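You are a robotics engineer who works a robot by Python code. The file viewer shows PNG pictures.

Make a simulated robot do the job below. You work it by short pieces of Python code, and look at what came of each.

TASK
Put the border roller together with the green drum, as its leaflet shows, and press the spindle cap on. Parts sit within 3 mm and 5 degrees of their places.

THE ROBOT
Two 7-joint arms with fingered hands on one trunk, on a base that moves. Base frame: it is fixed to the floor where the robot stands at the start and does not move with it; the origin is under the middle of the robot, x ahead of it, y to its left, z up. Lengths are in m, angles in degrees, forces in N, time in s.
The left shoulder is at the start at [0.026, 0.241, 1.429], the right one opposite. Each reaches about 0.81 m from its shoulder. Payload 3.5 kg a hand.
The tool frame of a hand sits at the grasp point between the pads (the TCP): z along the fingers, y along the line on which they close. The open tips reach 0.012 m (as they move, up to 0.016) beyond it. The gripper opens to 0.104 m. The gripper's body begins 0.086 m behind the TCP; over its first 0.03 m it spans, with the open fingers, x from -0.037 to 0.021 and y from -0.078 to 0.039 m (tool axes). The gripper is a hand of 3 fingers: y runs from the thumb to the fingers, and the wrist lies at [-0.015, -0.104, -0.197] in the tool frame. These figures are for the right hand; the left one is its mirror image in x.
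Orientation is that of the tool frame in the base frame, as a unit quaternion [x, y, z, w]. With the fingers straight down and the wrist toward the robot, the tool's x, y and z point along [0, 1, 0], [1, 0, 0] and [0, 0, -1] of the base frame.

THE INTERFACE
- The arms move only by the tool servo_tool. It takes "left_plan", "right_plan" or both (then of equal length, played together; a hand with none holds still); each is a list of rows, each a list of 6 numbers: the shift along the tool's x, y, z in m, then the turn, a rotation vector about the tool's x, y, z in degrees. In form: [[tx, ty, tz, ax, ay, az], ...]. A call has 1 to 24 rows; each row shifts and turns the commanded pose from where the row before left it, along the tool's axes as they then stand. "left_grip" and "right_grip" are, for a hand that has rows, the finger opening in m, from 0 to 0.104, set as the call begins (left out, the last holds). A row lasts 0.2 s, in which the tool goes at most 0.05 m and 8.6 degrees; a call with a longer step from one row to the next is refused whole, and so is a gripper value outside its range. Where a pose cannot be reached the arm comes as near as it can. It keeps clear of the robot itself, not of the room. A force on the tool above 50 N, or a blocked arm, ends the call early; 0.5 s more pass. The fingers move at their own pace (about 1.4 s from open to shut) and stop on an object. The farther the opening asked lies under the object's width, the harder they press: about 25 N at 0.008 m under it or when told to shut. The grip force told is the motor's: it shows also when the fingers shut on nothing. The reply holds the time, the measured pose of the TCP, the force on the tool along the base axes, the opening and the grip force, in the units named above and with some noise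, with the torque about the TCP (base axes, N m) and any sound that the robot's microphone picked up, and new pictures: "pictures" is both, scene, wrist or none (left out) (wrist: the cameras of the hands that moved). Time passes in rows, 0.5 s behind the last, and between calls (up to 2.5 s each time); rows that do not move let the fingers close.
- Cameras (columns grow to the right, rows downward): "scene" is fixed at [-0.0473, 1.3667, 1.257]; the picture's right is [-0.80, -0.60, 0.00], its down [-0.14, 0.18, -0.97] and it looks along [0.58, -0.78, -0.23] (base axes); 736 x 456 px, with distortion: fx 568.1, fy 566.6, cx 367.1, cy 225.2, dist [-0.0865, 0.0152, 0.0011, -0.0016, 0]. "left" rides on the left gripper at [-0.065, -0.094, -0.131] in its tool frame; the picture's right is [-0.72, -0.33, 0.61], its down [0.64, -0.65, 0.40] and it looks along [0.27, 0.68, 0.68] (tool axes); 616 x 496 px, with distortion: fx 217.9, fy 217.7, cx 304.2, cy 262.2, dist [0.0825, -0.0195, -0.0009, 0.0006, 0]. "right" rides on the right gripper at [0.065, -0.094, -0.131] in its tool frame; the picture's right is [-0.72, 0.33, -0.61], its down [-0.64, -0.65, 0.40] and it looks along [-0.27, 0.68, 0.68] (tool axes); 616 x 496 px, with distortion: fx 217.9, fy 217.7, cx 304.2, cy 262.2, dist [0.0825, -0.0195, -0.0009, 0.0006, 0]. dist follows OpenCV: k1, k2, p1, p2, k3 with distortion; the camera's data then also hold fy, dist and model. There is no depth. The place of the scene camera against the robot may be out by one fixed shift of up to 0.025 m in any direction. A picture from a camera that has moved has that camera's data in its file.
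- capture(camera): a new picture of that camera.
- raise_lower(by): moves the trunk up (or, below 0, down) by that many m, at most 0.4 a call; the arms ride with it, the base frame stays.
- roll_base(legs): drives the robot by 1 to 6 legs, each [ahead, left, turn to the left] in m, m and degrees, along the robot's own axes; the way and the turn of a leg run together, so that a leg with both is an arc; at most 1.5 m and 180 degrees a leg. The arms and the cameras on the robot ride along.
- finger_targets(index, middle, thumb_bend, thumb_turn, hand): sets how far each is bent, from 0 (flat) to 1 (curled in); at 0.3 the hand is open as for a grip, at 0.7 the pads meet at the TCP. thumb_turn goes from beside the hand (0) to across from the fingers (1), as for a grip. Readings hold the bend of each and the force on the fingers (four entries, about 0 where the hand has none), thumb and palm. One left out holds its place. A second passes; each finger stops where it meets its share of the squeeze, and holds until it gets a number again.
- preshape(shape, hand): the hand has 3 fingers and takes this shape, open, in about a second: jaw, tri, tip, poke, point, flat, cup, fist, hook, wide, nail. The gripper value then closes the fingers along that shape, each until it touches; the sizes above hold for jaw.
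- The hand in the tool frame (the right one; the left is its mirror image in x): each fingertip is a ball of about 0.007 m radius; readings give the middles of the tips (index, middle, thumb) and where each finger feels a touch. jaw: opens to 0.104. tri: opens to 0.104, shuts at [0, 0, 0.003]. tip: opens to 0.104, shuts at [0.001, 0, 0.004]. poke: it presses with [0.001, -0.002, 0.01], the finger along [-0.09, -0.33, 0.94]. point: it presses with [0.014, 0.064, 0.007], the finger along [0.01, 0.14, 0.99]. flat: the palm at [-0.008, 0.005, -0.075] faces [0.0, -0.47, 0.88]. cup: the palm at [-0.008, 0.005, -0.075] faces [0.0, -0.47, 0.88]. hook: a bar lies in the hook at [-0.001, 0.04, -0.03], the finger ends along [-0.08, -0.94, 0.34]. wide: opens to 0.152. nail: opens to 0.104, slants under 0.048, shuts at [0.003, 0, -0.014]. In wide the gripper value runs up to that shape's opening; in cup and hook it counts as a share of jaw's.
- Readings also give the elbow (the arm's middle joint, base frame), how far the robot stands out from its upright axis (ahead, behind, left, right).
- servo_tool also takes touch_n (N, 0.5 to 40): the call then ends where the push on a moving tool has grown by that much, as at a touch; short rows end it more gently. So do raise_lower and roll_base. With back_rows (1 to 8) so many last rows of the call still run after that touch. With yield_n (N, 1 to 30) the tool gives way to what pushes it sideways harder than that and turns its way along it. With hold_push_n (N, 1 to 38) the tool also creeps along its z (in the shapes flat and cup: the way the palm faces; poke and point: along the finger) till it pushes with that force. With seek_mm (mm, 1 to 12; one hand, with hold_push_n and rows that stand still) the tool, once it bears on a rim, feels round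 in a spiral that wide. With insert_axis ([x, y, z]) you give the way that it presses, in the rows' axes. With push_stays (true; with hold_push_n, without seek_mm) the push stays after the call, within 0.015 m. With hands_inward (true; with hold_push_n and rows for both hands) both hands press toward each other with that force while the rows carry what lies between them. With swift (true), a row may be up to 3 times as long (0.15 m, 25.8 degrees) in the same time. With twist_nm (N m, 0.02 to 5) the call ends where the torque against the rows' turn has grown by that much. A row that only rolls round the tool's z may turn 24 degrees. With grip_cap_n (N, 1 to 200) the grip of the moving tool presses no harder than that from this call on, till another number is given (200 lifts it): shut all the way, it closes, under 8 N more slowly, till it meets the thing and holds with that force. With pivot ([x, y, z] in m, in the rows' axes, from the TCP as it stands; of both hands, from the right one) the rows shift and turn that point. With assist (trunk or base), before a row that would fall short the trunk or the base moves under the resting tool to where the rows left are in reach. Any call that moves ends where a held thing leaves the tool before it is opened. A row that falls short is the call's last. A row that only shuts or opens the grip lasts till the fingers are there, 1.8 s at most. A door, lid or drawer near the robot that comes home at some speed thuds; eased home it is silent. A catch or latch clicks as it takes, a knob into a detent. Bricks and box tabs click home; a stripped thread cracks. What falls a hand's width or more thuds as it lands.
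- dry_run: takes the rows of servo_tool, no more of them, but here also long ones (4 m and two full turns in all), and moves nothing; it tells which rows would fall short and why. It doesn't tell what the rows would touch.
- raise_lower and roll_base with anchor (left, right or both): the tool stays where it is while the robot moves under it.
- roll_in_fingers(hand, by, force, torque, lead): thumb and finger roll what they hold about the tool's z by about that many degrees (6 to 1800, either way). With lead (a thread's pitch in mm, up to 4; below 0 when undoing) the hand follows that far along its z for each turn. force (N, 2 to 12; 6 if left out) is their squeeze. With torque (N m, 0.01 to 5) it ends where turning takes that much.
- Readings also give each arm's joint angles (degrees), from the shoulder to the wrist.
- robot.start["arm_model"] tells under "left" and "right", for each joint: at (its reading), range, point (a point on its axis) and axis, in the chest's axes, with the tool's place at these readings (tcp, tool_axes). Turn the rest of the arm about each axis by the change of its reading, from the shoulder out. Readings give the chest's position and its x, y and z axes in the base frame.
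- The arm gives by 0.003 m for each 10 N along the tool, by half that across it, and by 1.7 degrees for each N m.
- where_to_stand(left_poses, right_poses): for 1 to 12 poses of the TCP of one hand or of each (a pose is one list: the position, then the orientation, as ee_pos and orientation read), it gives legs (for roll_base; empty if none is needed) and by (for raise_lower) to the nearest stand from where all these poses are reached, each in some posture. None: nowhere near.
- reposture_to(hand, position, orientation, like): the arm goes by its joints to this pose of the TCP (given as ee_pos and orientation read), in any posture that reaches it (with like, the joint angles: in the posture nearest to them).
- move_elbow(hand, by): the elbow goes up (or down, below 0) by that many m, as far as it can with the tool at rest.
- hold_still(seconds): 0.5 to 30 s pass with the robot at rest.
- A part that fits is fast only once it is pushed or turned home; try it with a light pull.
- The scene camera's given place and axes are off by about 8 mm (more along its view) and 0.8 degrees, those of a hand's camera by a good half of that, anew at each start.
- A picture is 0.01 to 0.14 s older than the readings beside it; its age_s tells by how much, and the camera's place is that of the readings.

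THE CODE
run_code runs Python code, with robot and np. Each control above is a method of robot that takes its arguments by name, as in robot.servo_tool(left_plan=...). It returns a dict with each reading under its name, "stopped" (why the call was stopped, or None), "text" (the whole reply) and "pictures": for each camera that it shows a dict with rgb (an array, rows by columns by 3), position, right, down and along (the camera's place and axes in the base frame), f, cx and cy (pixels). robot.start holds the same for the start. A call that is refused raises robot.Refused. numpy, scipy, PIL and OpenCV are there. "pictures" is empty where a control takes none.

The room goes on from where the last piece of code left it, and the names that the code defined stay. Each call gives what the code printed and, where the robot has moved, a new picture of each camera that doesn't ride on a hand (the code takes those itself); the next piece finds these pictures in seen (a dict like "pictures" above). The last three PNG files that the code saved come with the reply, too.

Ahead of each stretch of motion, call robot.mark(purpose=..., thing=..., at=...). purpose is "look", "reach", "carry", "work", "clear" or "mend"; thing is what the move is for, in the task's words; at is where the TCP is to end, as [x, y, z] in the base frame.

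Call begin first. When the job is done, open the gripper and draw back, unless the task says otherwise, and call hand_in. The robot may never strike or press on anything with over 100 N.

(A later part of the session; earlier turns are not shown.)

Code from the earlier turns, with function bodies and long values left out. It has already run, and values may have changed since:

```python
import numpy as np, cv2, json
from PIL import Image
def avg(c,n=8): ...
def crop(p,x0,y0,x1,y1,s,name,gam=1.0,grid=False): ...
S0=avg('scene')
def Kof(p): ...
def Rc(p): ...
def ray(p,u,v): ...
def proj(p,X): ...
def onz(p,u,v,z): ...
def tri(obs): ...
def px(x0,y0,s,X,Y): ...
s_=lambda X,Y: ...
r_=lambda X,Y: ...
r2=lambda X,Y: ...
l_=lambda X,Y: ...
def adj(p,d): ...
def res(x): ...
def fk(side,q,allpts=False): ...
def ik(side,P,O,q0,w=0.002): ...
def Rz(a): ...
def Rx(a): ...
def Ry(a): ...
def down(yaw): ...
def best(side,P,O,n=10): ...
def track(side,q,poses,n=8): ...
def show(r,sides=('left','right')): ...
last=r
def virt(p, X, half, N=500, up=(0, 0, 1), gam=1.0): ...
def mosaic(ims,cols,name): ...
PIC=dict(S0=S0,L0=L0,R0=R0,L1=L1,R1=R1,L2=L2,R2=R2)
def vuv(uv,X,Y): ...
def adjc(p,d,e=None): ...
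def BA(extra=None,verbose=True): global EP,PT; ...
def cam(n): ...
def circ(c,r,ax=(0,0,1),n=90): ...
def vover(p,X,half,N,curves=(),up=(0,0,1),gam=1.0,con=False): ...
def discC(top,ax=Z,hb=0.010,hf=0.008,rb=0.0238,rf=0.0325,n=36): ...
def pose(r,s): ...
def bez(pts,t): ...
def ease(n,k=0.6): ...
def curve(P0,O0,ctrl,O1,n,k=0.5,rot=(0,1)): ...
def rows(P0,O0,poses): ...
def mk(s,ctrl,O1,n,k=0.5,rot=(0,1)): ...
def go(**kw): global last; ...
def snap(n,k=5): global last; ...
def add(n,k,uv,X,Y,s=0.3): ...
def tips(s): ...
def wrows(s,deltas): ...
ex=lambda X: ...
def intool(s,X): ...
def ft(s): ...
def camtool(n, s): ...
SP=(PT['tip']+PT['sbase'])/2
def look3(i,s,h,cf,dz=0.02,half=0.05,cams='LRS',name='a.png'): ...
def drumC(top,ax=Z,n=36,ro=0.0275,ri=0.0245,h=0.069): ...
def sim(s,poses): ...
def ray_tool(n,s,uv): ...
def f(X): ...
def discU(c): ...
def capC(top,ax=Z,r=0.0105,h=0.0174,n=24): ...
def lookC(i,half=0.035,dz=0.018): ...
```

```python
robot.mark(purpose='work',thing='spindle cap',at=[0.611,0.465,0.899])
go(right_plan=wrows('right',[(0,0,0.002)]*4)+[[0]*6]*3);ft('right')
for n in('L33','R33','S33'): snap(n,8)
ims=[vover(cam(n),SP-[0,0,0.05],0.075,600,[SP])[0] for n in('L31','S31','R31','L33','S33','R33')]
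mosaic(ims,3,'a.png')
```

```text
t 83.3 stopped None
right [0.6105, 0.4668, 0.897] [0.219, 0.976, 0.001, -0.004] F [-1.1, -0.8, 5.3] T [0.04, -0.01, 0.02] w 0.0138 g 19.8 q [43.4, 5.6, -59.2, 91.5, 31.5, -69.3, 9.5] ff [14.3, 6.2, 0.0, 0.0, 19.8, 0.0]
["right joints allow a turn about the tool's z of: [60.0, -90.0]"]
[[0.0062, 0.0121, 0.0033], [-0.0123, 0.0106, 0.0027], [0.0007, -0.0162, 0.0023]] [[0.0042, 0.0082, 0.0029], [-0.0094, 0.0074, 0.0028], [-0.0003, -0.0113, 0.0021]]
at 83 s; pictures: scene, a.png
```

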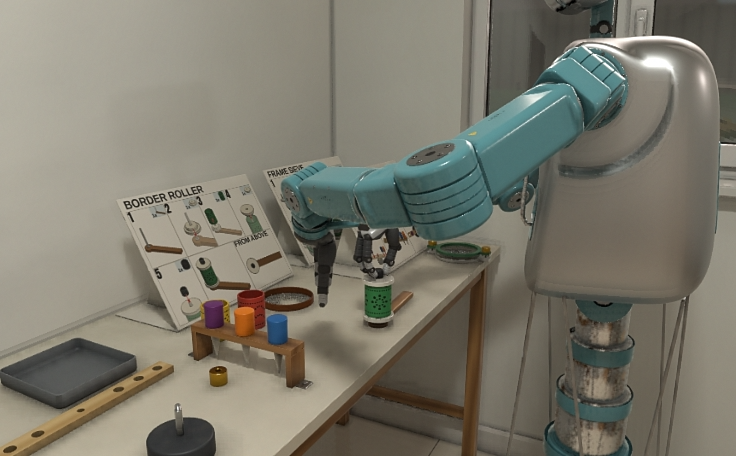

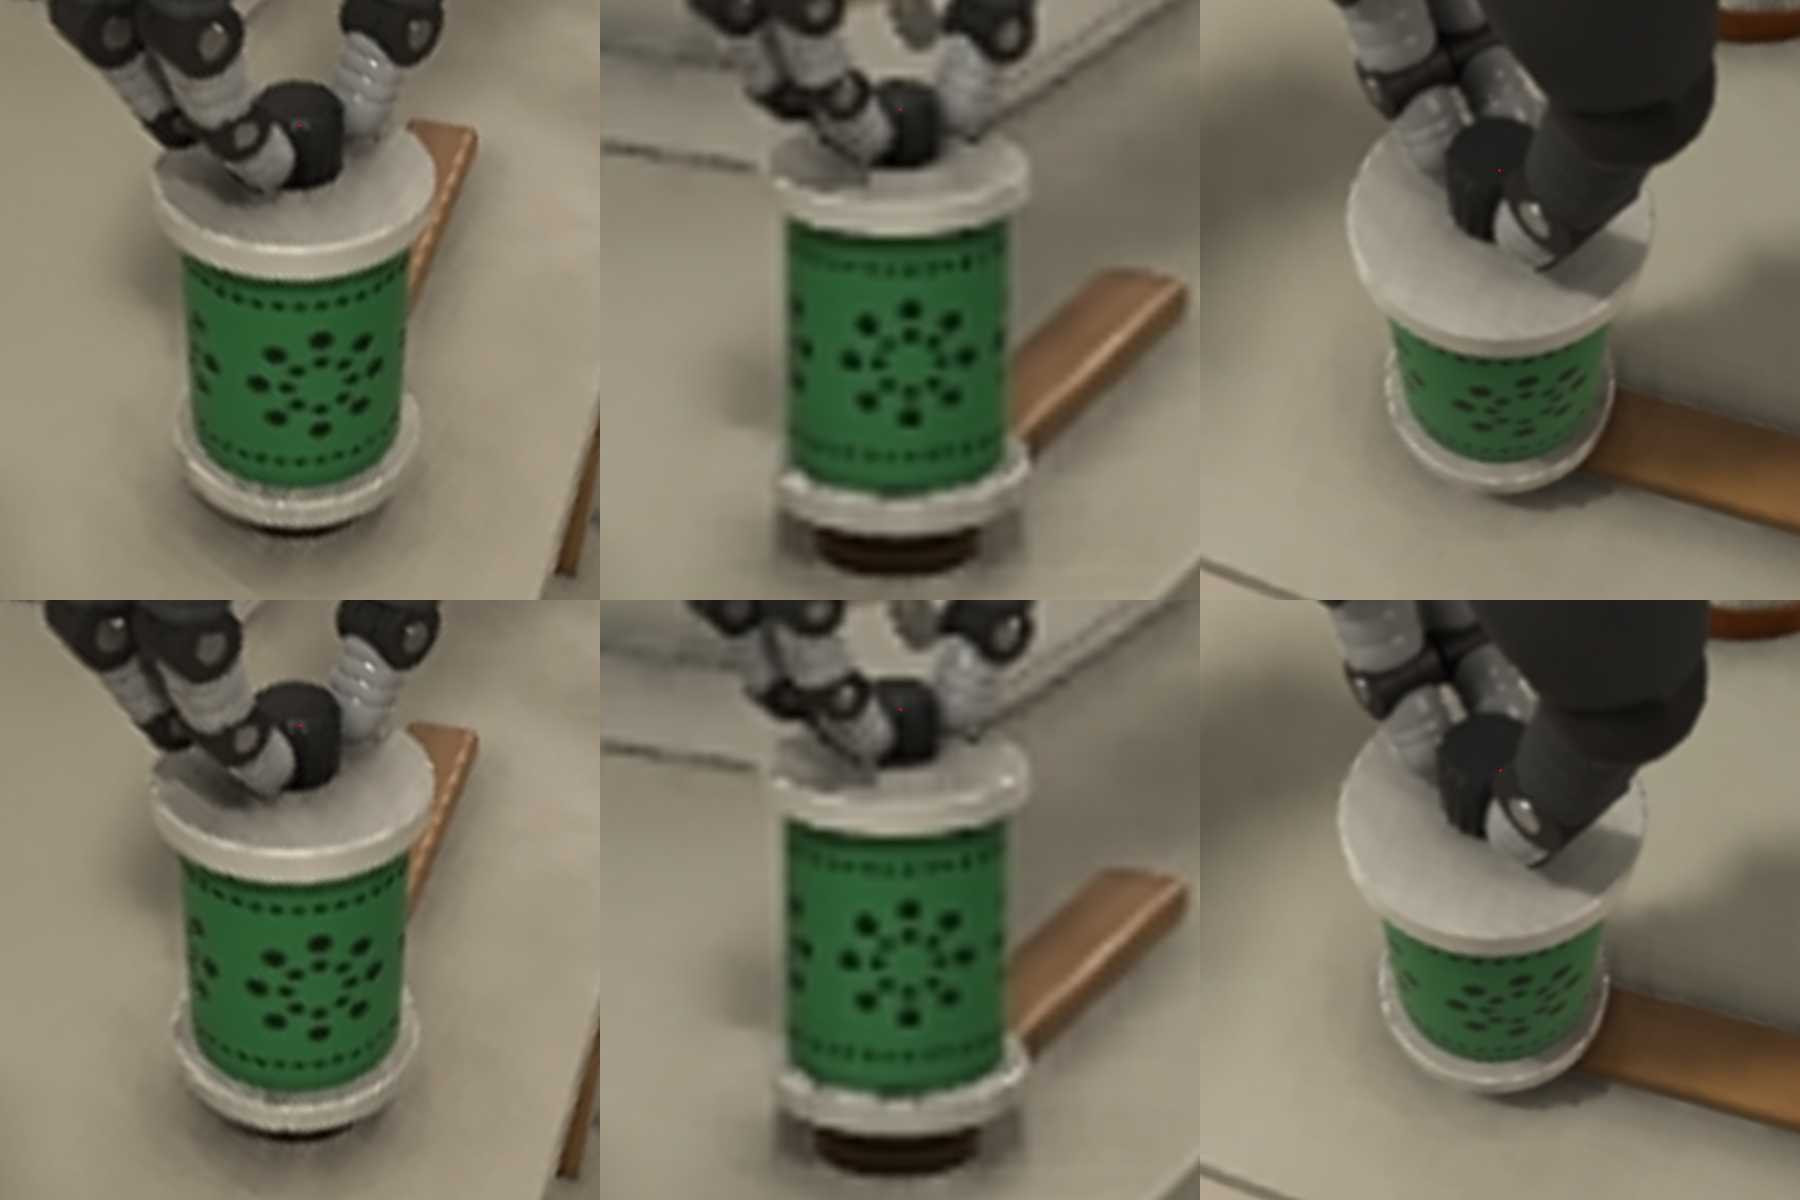

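```python
go(right_plan=wrows('right',[(0,0,0.002)]*2+[(0,0,0.0015)]*2)+[[0]*6]*4);ft('right')
for n in('L34','R34','S34'): snap(n,8)
ims=[vover(cam(n),SP-[0,0,0.05],0.075,600,[SP])[0] for n in('L33','S33','R33','L34','S34','R34')]
mosaic(ims,3,'a.png')
```

```text
t 85.0 stopped None
right [0.6114, 0.4657, 0.9006] [0.22, 0.976, -0.002, -0.005] F [-0.2, 0.4, -1.4] T [0.03, 0.01, -0.04] w 0.0139 g 13.8 q [43.8, 5.6, -59.0, 91.7, 31.8, -70.1, 9.5] ff [8.4, 4.1, 0.0, 0.0, 11.8, 0.1]
["right joints allow a turn about the tool's z of: [60.0, -90.0]"]
[[0.0069, 0.0131, 0.0046], [-0.0104, 0.0134, 0.0035], [-0.0008, -0.0158, 0.0015]] [[0.0054, 0.0089, 0.0042], [-0.0088, 0.008, 0.0045], [-0.0012, -0.0113, 0.0028]]
at 85 s; pictures: scene, a.png
```

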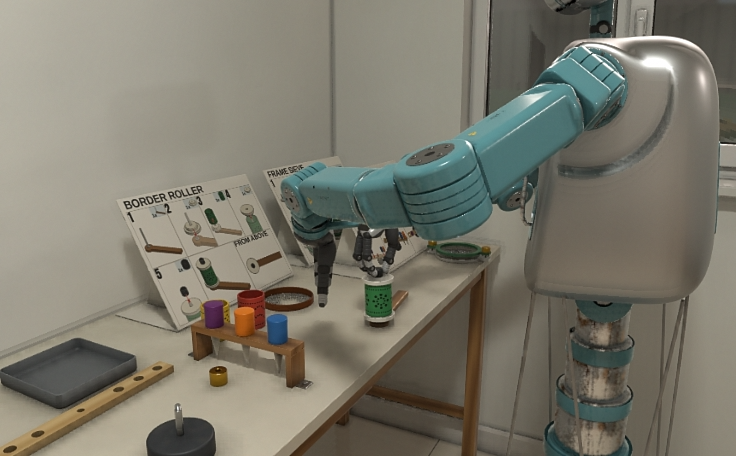

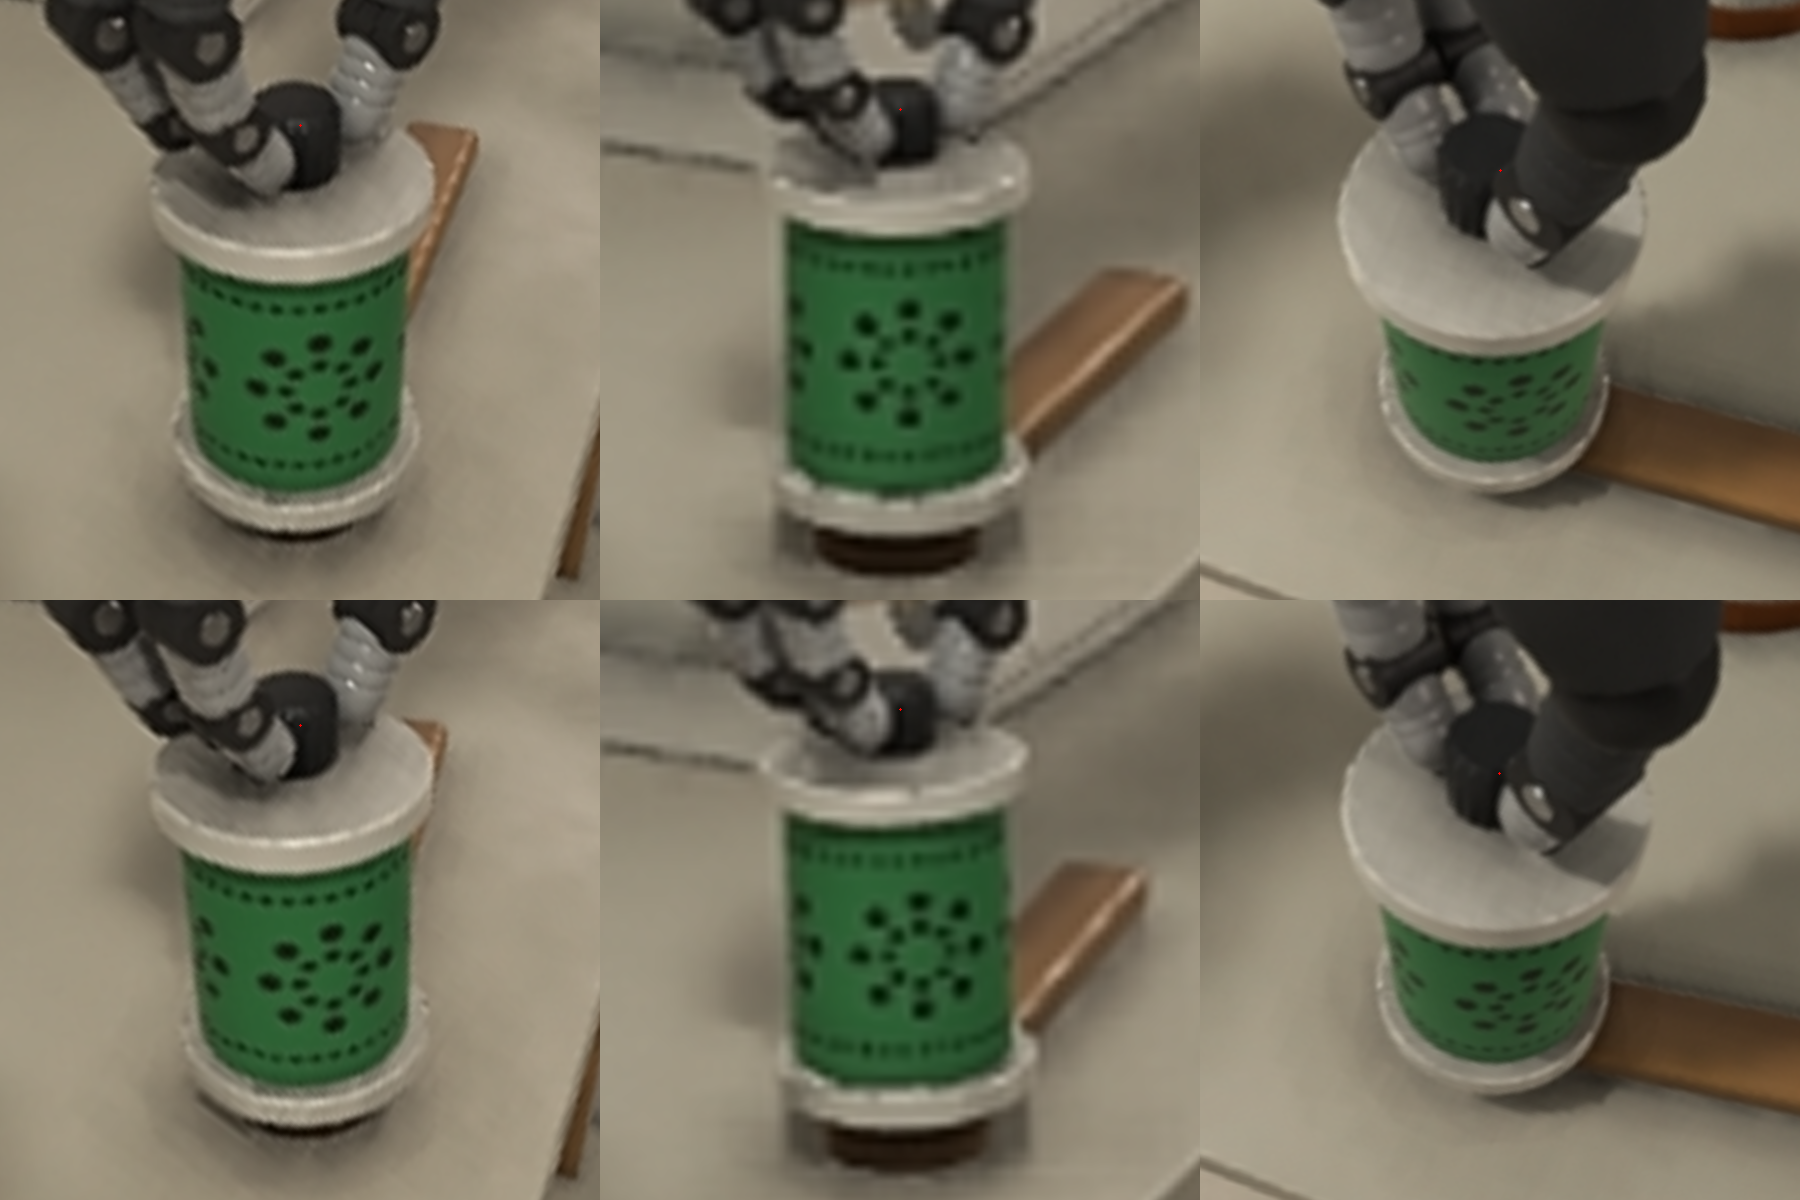

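```python
robot.mark(purpose='clear',thing='border roller',at=[0.60,0.30,1.0])
go(right_plan=wrows('right',[(0,0,-0.0015)]*2+[(0,0,-0.001)]))
go(right_plan=[[0]*6]*2,right_grip=0.04);ft('right')
P0=pose(last,'right')[0];PL=pose(last,'left')[0]
rp=mk('right',[P0+[0,0,0.08],P0+[-0.01,-0.06,0.11],(0.585,0.29,1.0)],down(55),10)
lp=mk('left',[PL+[-0.01,0,0.04],(0.555,0.67,1.0)],None,10)
go(right_plan=rp,left_plan=lp,right_grip=0.09)
for n in('L35','R35','S35'): snap(n,8)
ims=[vover(cam(n),SP-[0,0,0.05],0.08,600,[])[0] for n in('L35','S35','R35')]
mosaic(ims,3,'a.png')
Image.fromarray(np.hstack([PIC['L35']['rgb'],PIC['R35']['rgb']])).save('b.png')
dd=np.abs(PIC['S35']['rgb'].astype(int)-S0['rgb']).max(2)
Image.fromarray(np.clip(dd*3,0,255).astype(np.uint8)).resize((1472,912)).save('c.png')
```

```text
t 86.1 stopped None
right [0.611, 0.4654, 0.8988] [0.219, 0.976, -0.001, -0.005] F [-0.8, 0.2, 2.4] T [0.01, -0.02, 0.03] w 0.0126 g 14.0 q [43.6, 5.6, -59.1, 91.7, 31.6, -69.8, 9.5] ff [8.2, 4.2, 0.0, 0.1, 12.6, 0.1]
["right joints allow a turn about the tool's z of: [60.0, -90.0]"]
t 87.7 stopped None
right [0.6102, 0.4661, 0.8995] [0.22, 0.976, -0.002, -0.005] F [-0.4, 0.6, 0.0] T [0.03, -0.04, -0.01] w 0.0383 g 0.0 q [43.6, 5.6, -59.2, 91.5, 31.6, -69.8, 9.5] ff [0.1, 0.0, 0.1, 0.0, 0.0, 0.1]
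["right joints allow a turn about the tool's z of: [60.0, -90.0]"]
[[0.0063, 0.0267, 0.0036], [-0.0107, 0.0271, 0.0044], [-0.0004, -0.0293, 0.0037]] None
t 90.2 stopped None
left [0.5567, 0.668, 1.001] [0.939, 0.343, 0.001, -0.002] F [-0.2, 0.9, -1.0] T [0.02, -0.02, 0.02] w 0.0848 g 0.1 q [45.2, 73.0, -45.7, 112.0, 95.0, -58.9, -32.0] ff [0.0, 0.0, 0.1, 0.1, 0.1, 0.1]
right [0.5838, 0.2888, 0.9975] [0.298, 0.955, 0.0, 0.001] F [-0.6, 0.2, 0.9] T [-0.02, 0.03, 0.01] w 0.092 g 0.0 q [36.5, 32.4, -42.1, 133.2, 41.4, -89.2, 20.3] ff [0.1, 0.0, 0.1, 0.0, 0.0, 0.0]
["left joints allow a turn about the tool's z of: [160.0, -170.0]", "right joints allow a turn about the tool's z of: [40.0, -220.0]"]
at 90 s; pictures: scene, a.png, b.png, c.png
```

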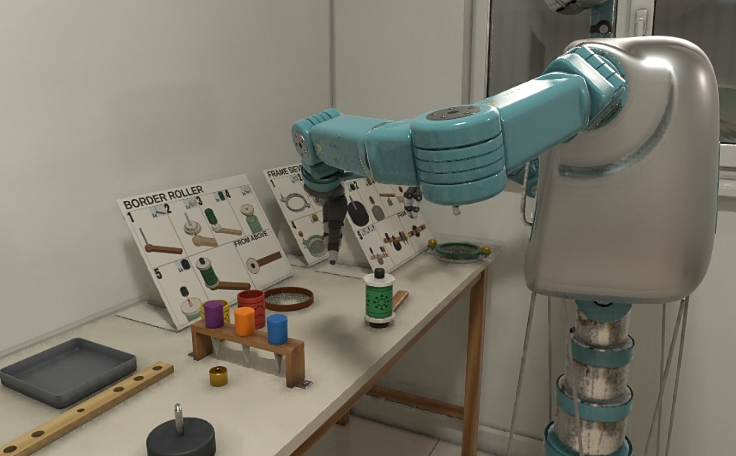

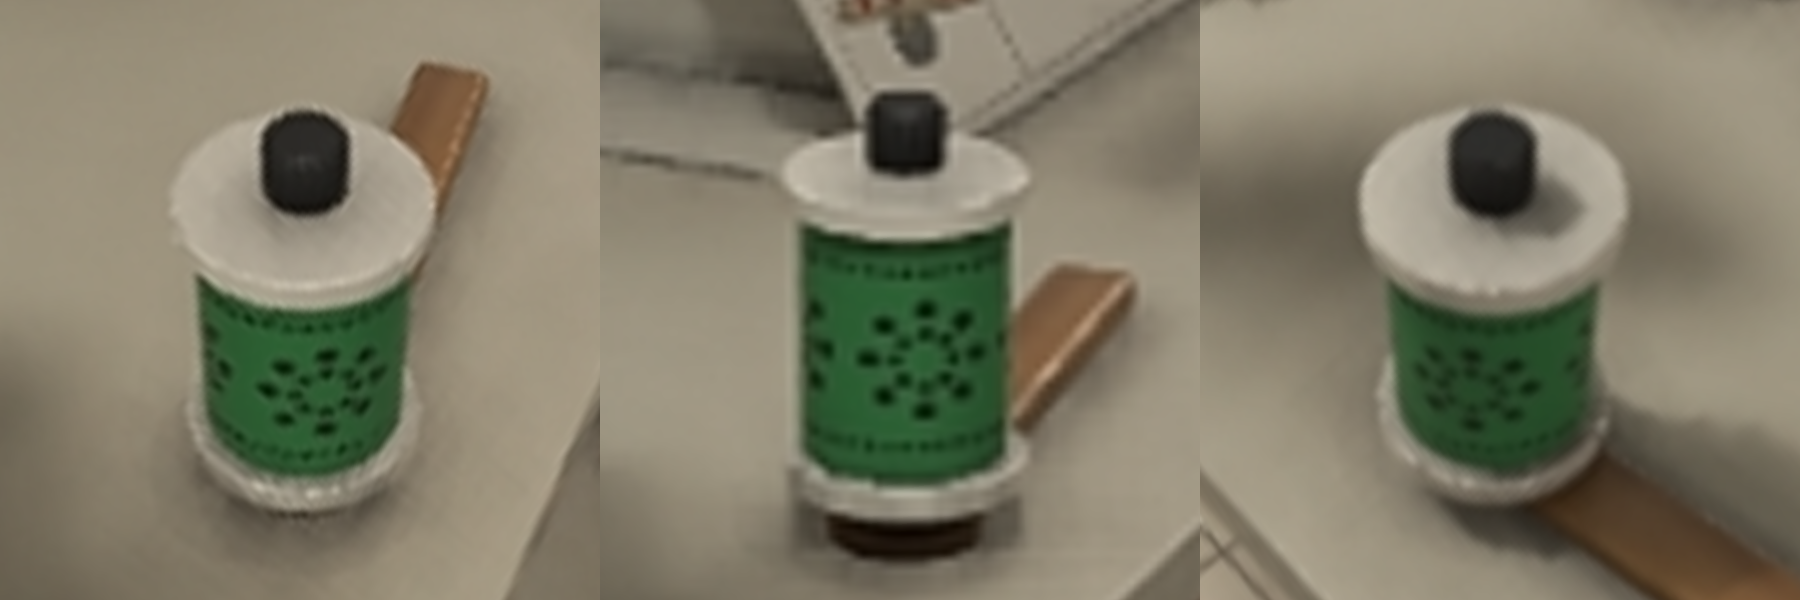

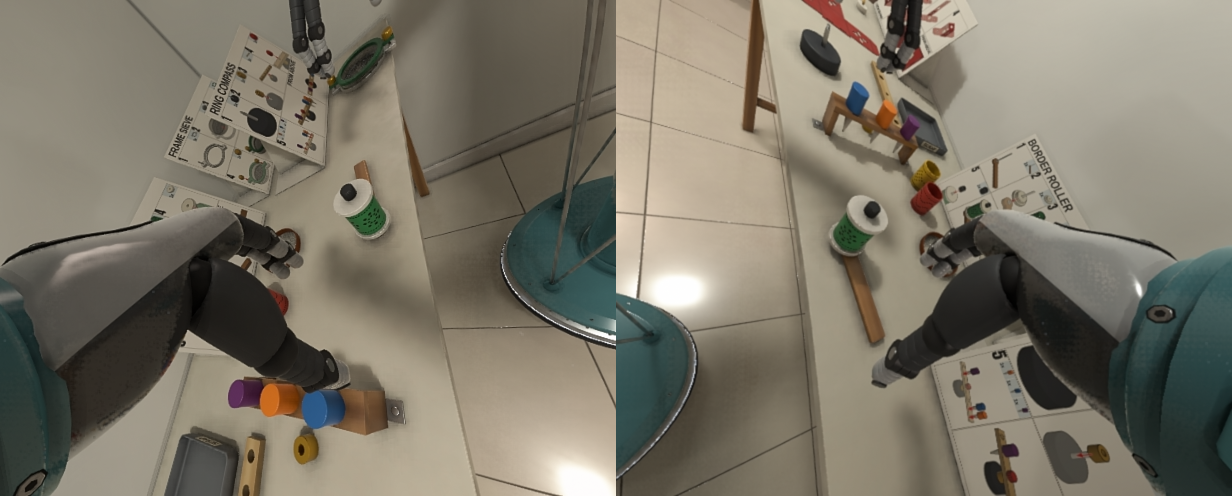

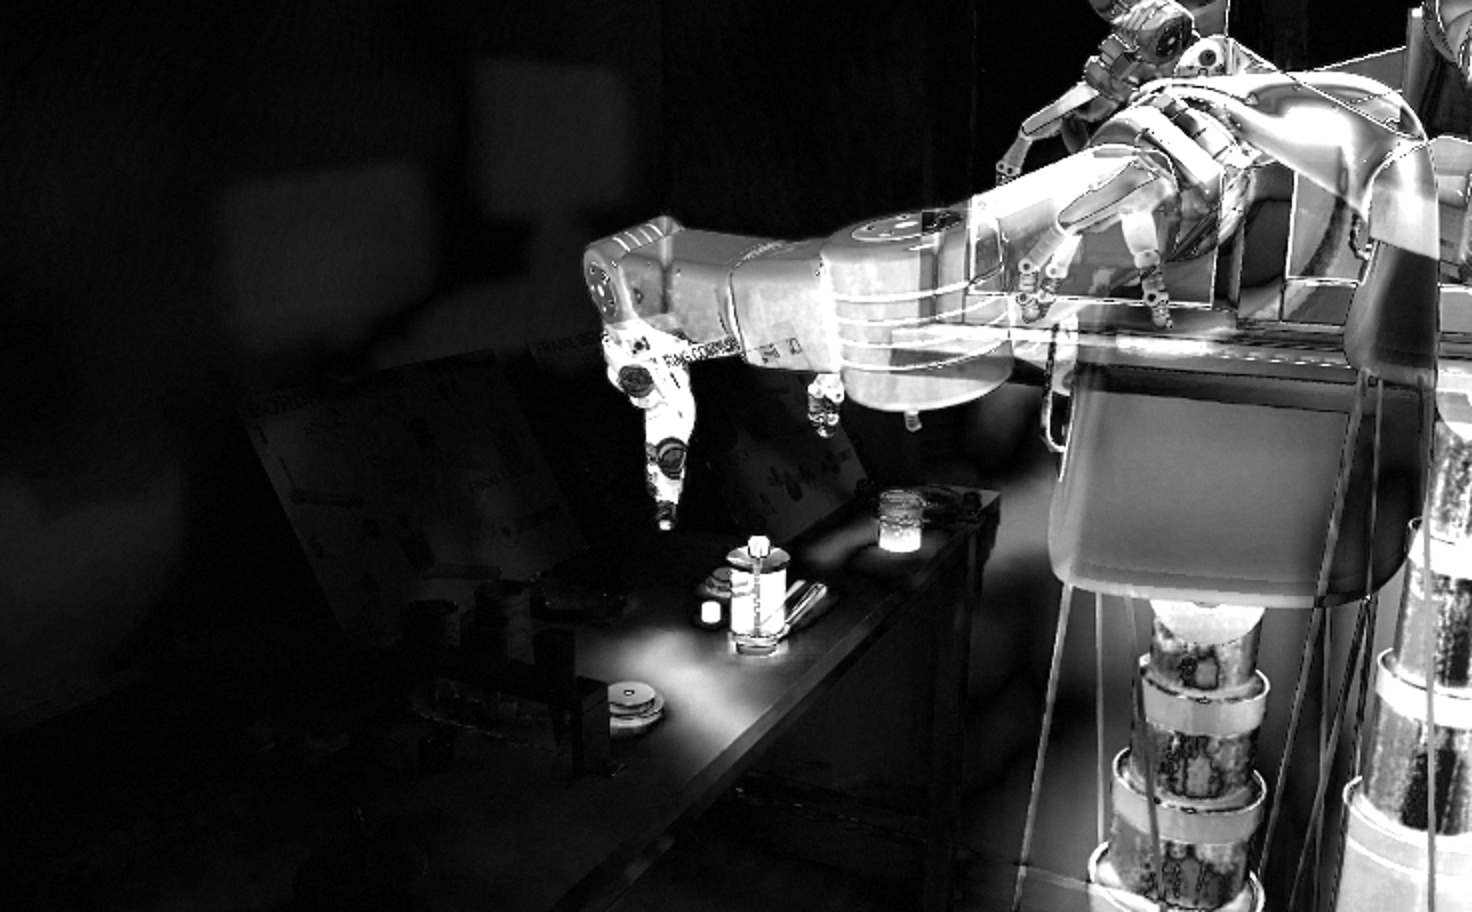

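```python
def rect_leaf(n,quad,W=1500,H=1000):
    p=cam(n);u=cv2.undistortPoints(np.array([quad],float),Kof(p),np.array(p['dist'],float))[0]
    Hm=cv2.getPerspectiveTransform(np.float32([[0,0],[W,0],[W,H],[0,H]]),u.astype(np.float32))
    X,Y=np.meshgrid(np.arange(W),np.arange(H));q=np.stack([X,Y,np.ones_like(X)],-1).reshape(-1,3)@Hm.T
    uv=cv2.projectPoints(q/q[:,2:],np.zeros(3),np.zeros(3),Kof(p),np.array(p['dist'],float))[0].reshape(H,W,2).astype(np.float32)
    return cv2.remap(p['rgb'],uv[...,0],uv[...,1],cv2.INTER_CUBIC)
crop(PIC['L4'],170,145,240,215,12,'a.png')
im=rect_leaf('S0',[(116.5,199.5),(245,173.5),(293,274.5),(177.5,331)],2000,1400)
Image.fromarray(im[750:1400,0:1400]).save('b.png')
ims=[vover(cam(n),SP-[0,0,0.012],0.04,600,[circ([SP[0]-0.001,SP[1]-0.001,0.8835],0.0325,n=48)]+capC(np.array([SP[0]-0.001,SP[1]-0.001,0.9015]),r=0.0102,h=0.016))[0] for n in('L35','S35','R35')]
mosaic(ims,3,'c.png')
```

```text
Traceback (most recent call last):
  File "code54", line 9, in <module>
    im=rect_leaf('S0',[(116.5,199.5),(245,173.5),(293,274.5),(177.5,331)],2000,1400)
  File "code54", line 4, in rect_leaf
    Hm=cv2.getPerspectiveTransform(np.float32([[0,0],[W,0],[W,H],[0,H]]),u.astype(np.float32))
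cv2.error: OpenCV(4.12.0) /io/opencv/modules/imgproc/src/imgwarp.cpp:3565: error: (-215:Assertion failed) src.checkVector(2, CV_32F) == 4 && dst.checkVector(2, CV_32F) == 4 in function 'getPerspectiveTransform'
at 90 s; pictures: a.png
```

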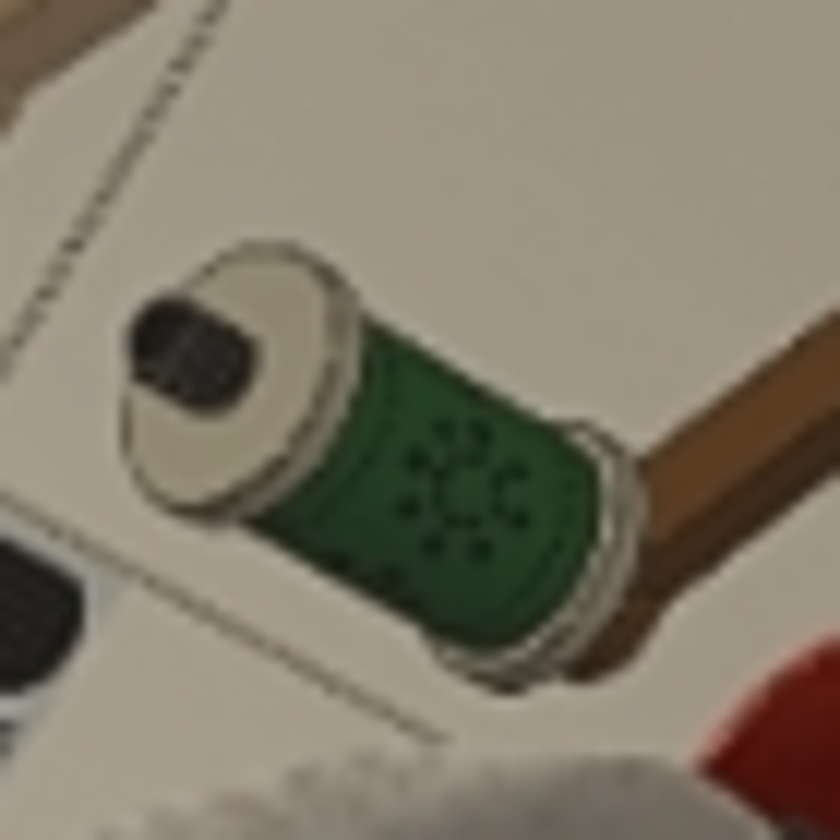

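```python
def rect_leaf(n,quad,W=1500,H=1000):
    p=cam(n);u=cv2.undistortPoints(np.array([quad],float),Kof(p),np.array(p['dist'],float)).reshape(4,2)
    Hm=cv2.getPerspectiveTransform(np.float32([[0,0],[W,0],[W,H],[0,H]]),u.astype(np.float32))
    X,Y=np.meshgrid(np.arange(W),np.arange(H));q=np.stack([X,Y,np.ones_like(X)],-1).reshape(-1,3)@Hm.T
    uv=cv2.projectPoints(q/q[:,2:],np.zeros(3),np.zeros(3),Kof(p),np.array(p['dist'],float))[0].reshape(H,W,2).astype(np.float32)
    return cv2.remap(p['rgb'],uv[...,0],uv[...,1],cv2.INTER_CUBIC)
quad=[(116.5,199.5),(245,173.5),(293,274.5),(177.5,331)]
b0=onz(cam('S0'),177.5,331,0.781);b1=onz(cam('S0'),293,274.5,0.781);print(b0,b1)
# leaflet plane from the drawn cap seen in two views
cp=tri([(cam('L4'),)+px(170,145,12,190,355),(cam('S0'),)+px(165,180,12,443,970)]);print(cp)
e1=(b1-b0)/np.linalg.norm(b1-b0);v=cp[0]-b0;e2=v-e1*(v@e1);e2/=np.linalg.norm(e2)
g=(np.arange(700)-350)*0.0001;U,V=np.meshgrid(g,g+0.022);W=cp[0]+U[...,None]*e1-V[...,None]*e2
out=[]
for n in('L4','S0'):
    uv=proj(cam(n),W.reshape(-1,3)).reshape(700,700,2).astype(np.float32);out.append(cv2.remap(PIC[n]['rgb'],uv[...,0],uv[...,1],cv2.INTER_CUBIC))
mosaic(out,2,'b.png')
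ims=[vover(cam(n),SP-[0,0,0.012],0.04,600,[circ([SP[0]-0.001,SP[1]-0.001,0.8835],0.0325,n=48)]+capC(np.array([SP[0]-0.001,SP[1]-0.001,0.9015]),r=0.0102,h=0.016))[0] for n in('L35','S35','R35')]
mosaic(ims,3,'c.png')
```

```text
[0.91277677 0.75004279 0.781     ] [0.98556523 0.33796293 0.781     ]
(array([0.9848, 0.6264, 0.8893]), [array([-0.2, -0.2]), array([-0. ,  0.2])])
at 90 s; pictures: b.png, c.png
```

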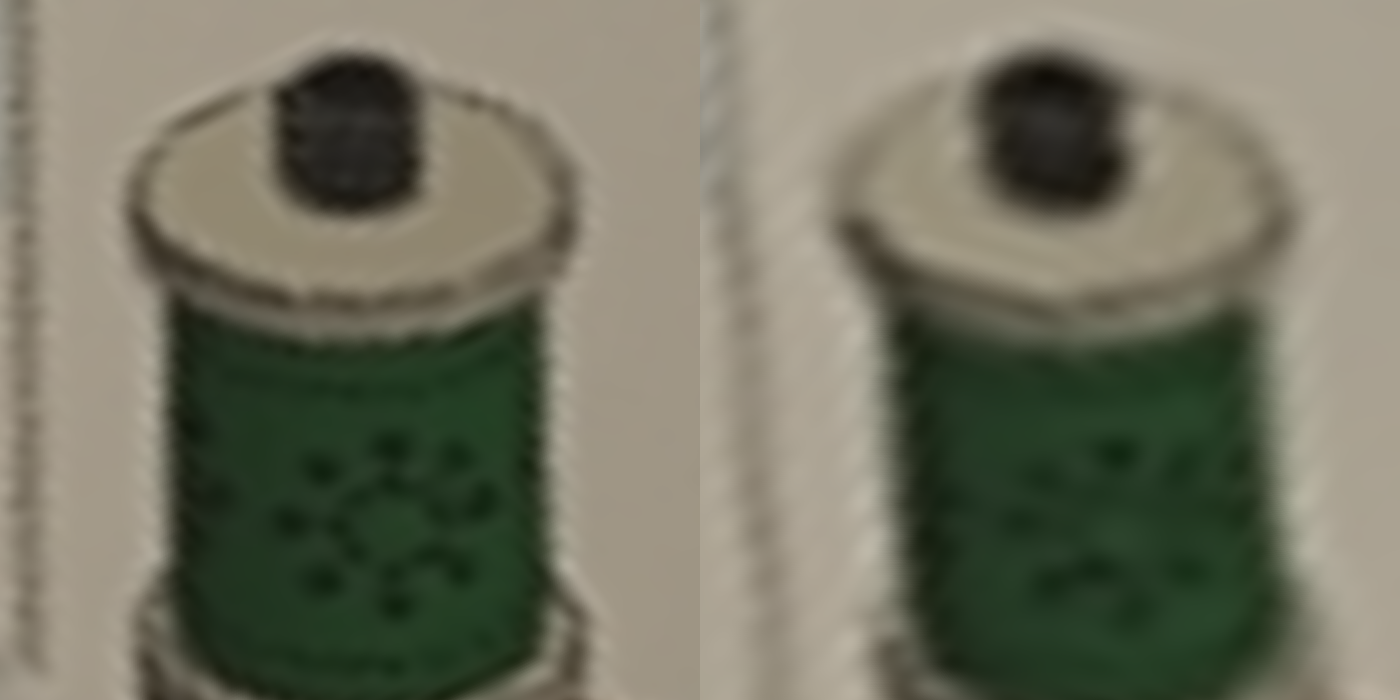

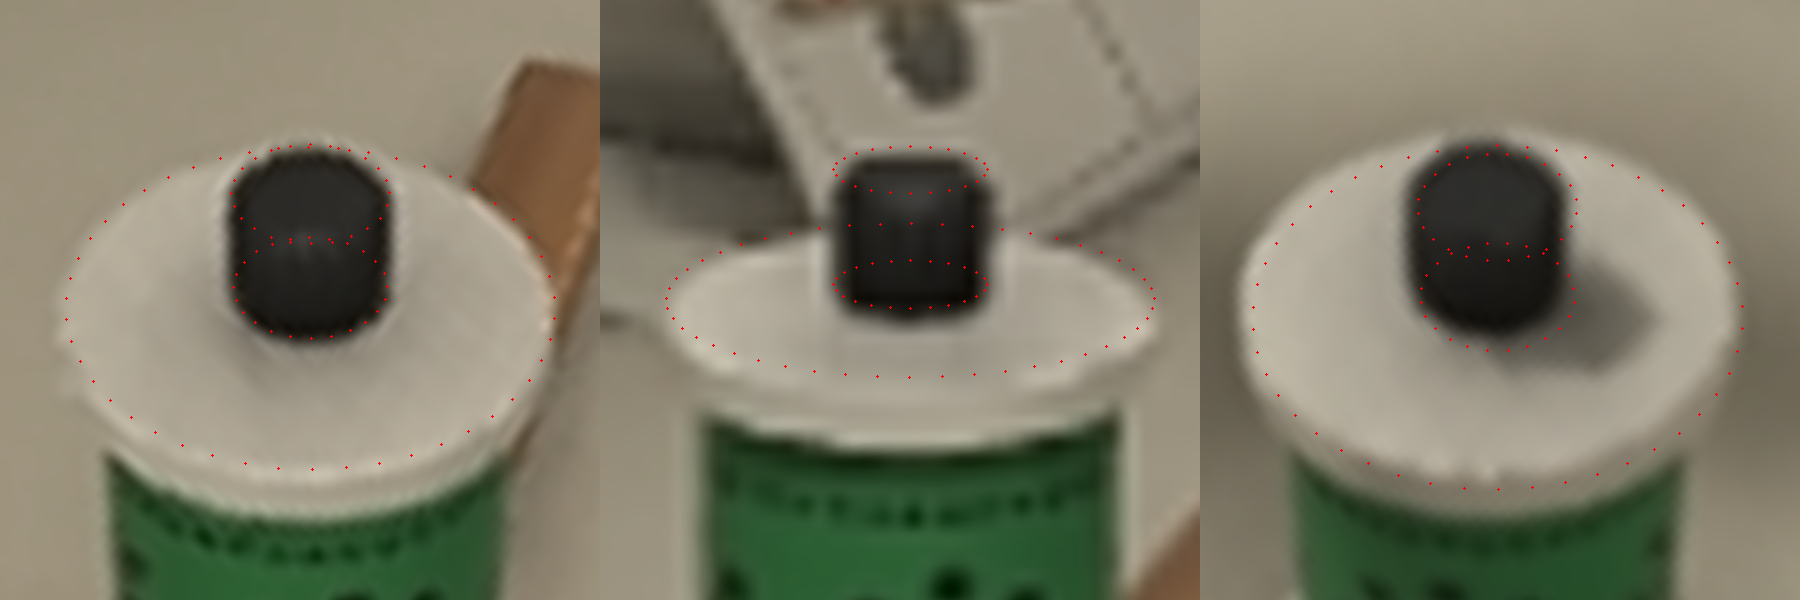

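Request:
hand_in()

```text
Handed in.
```

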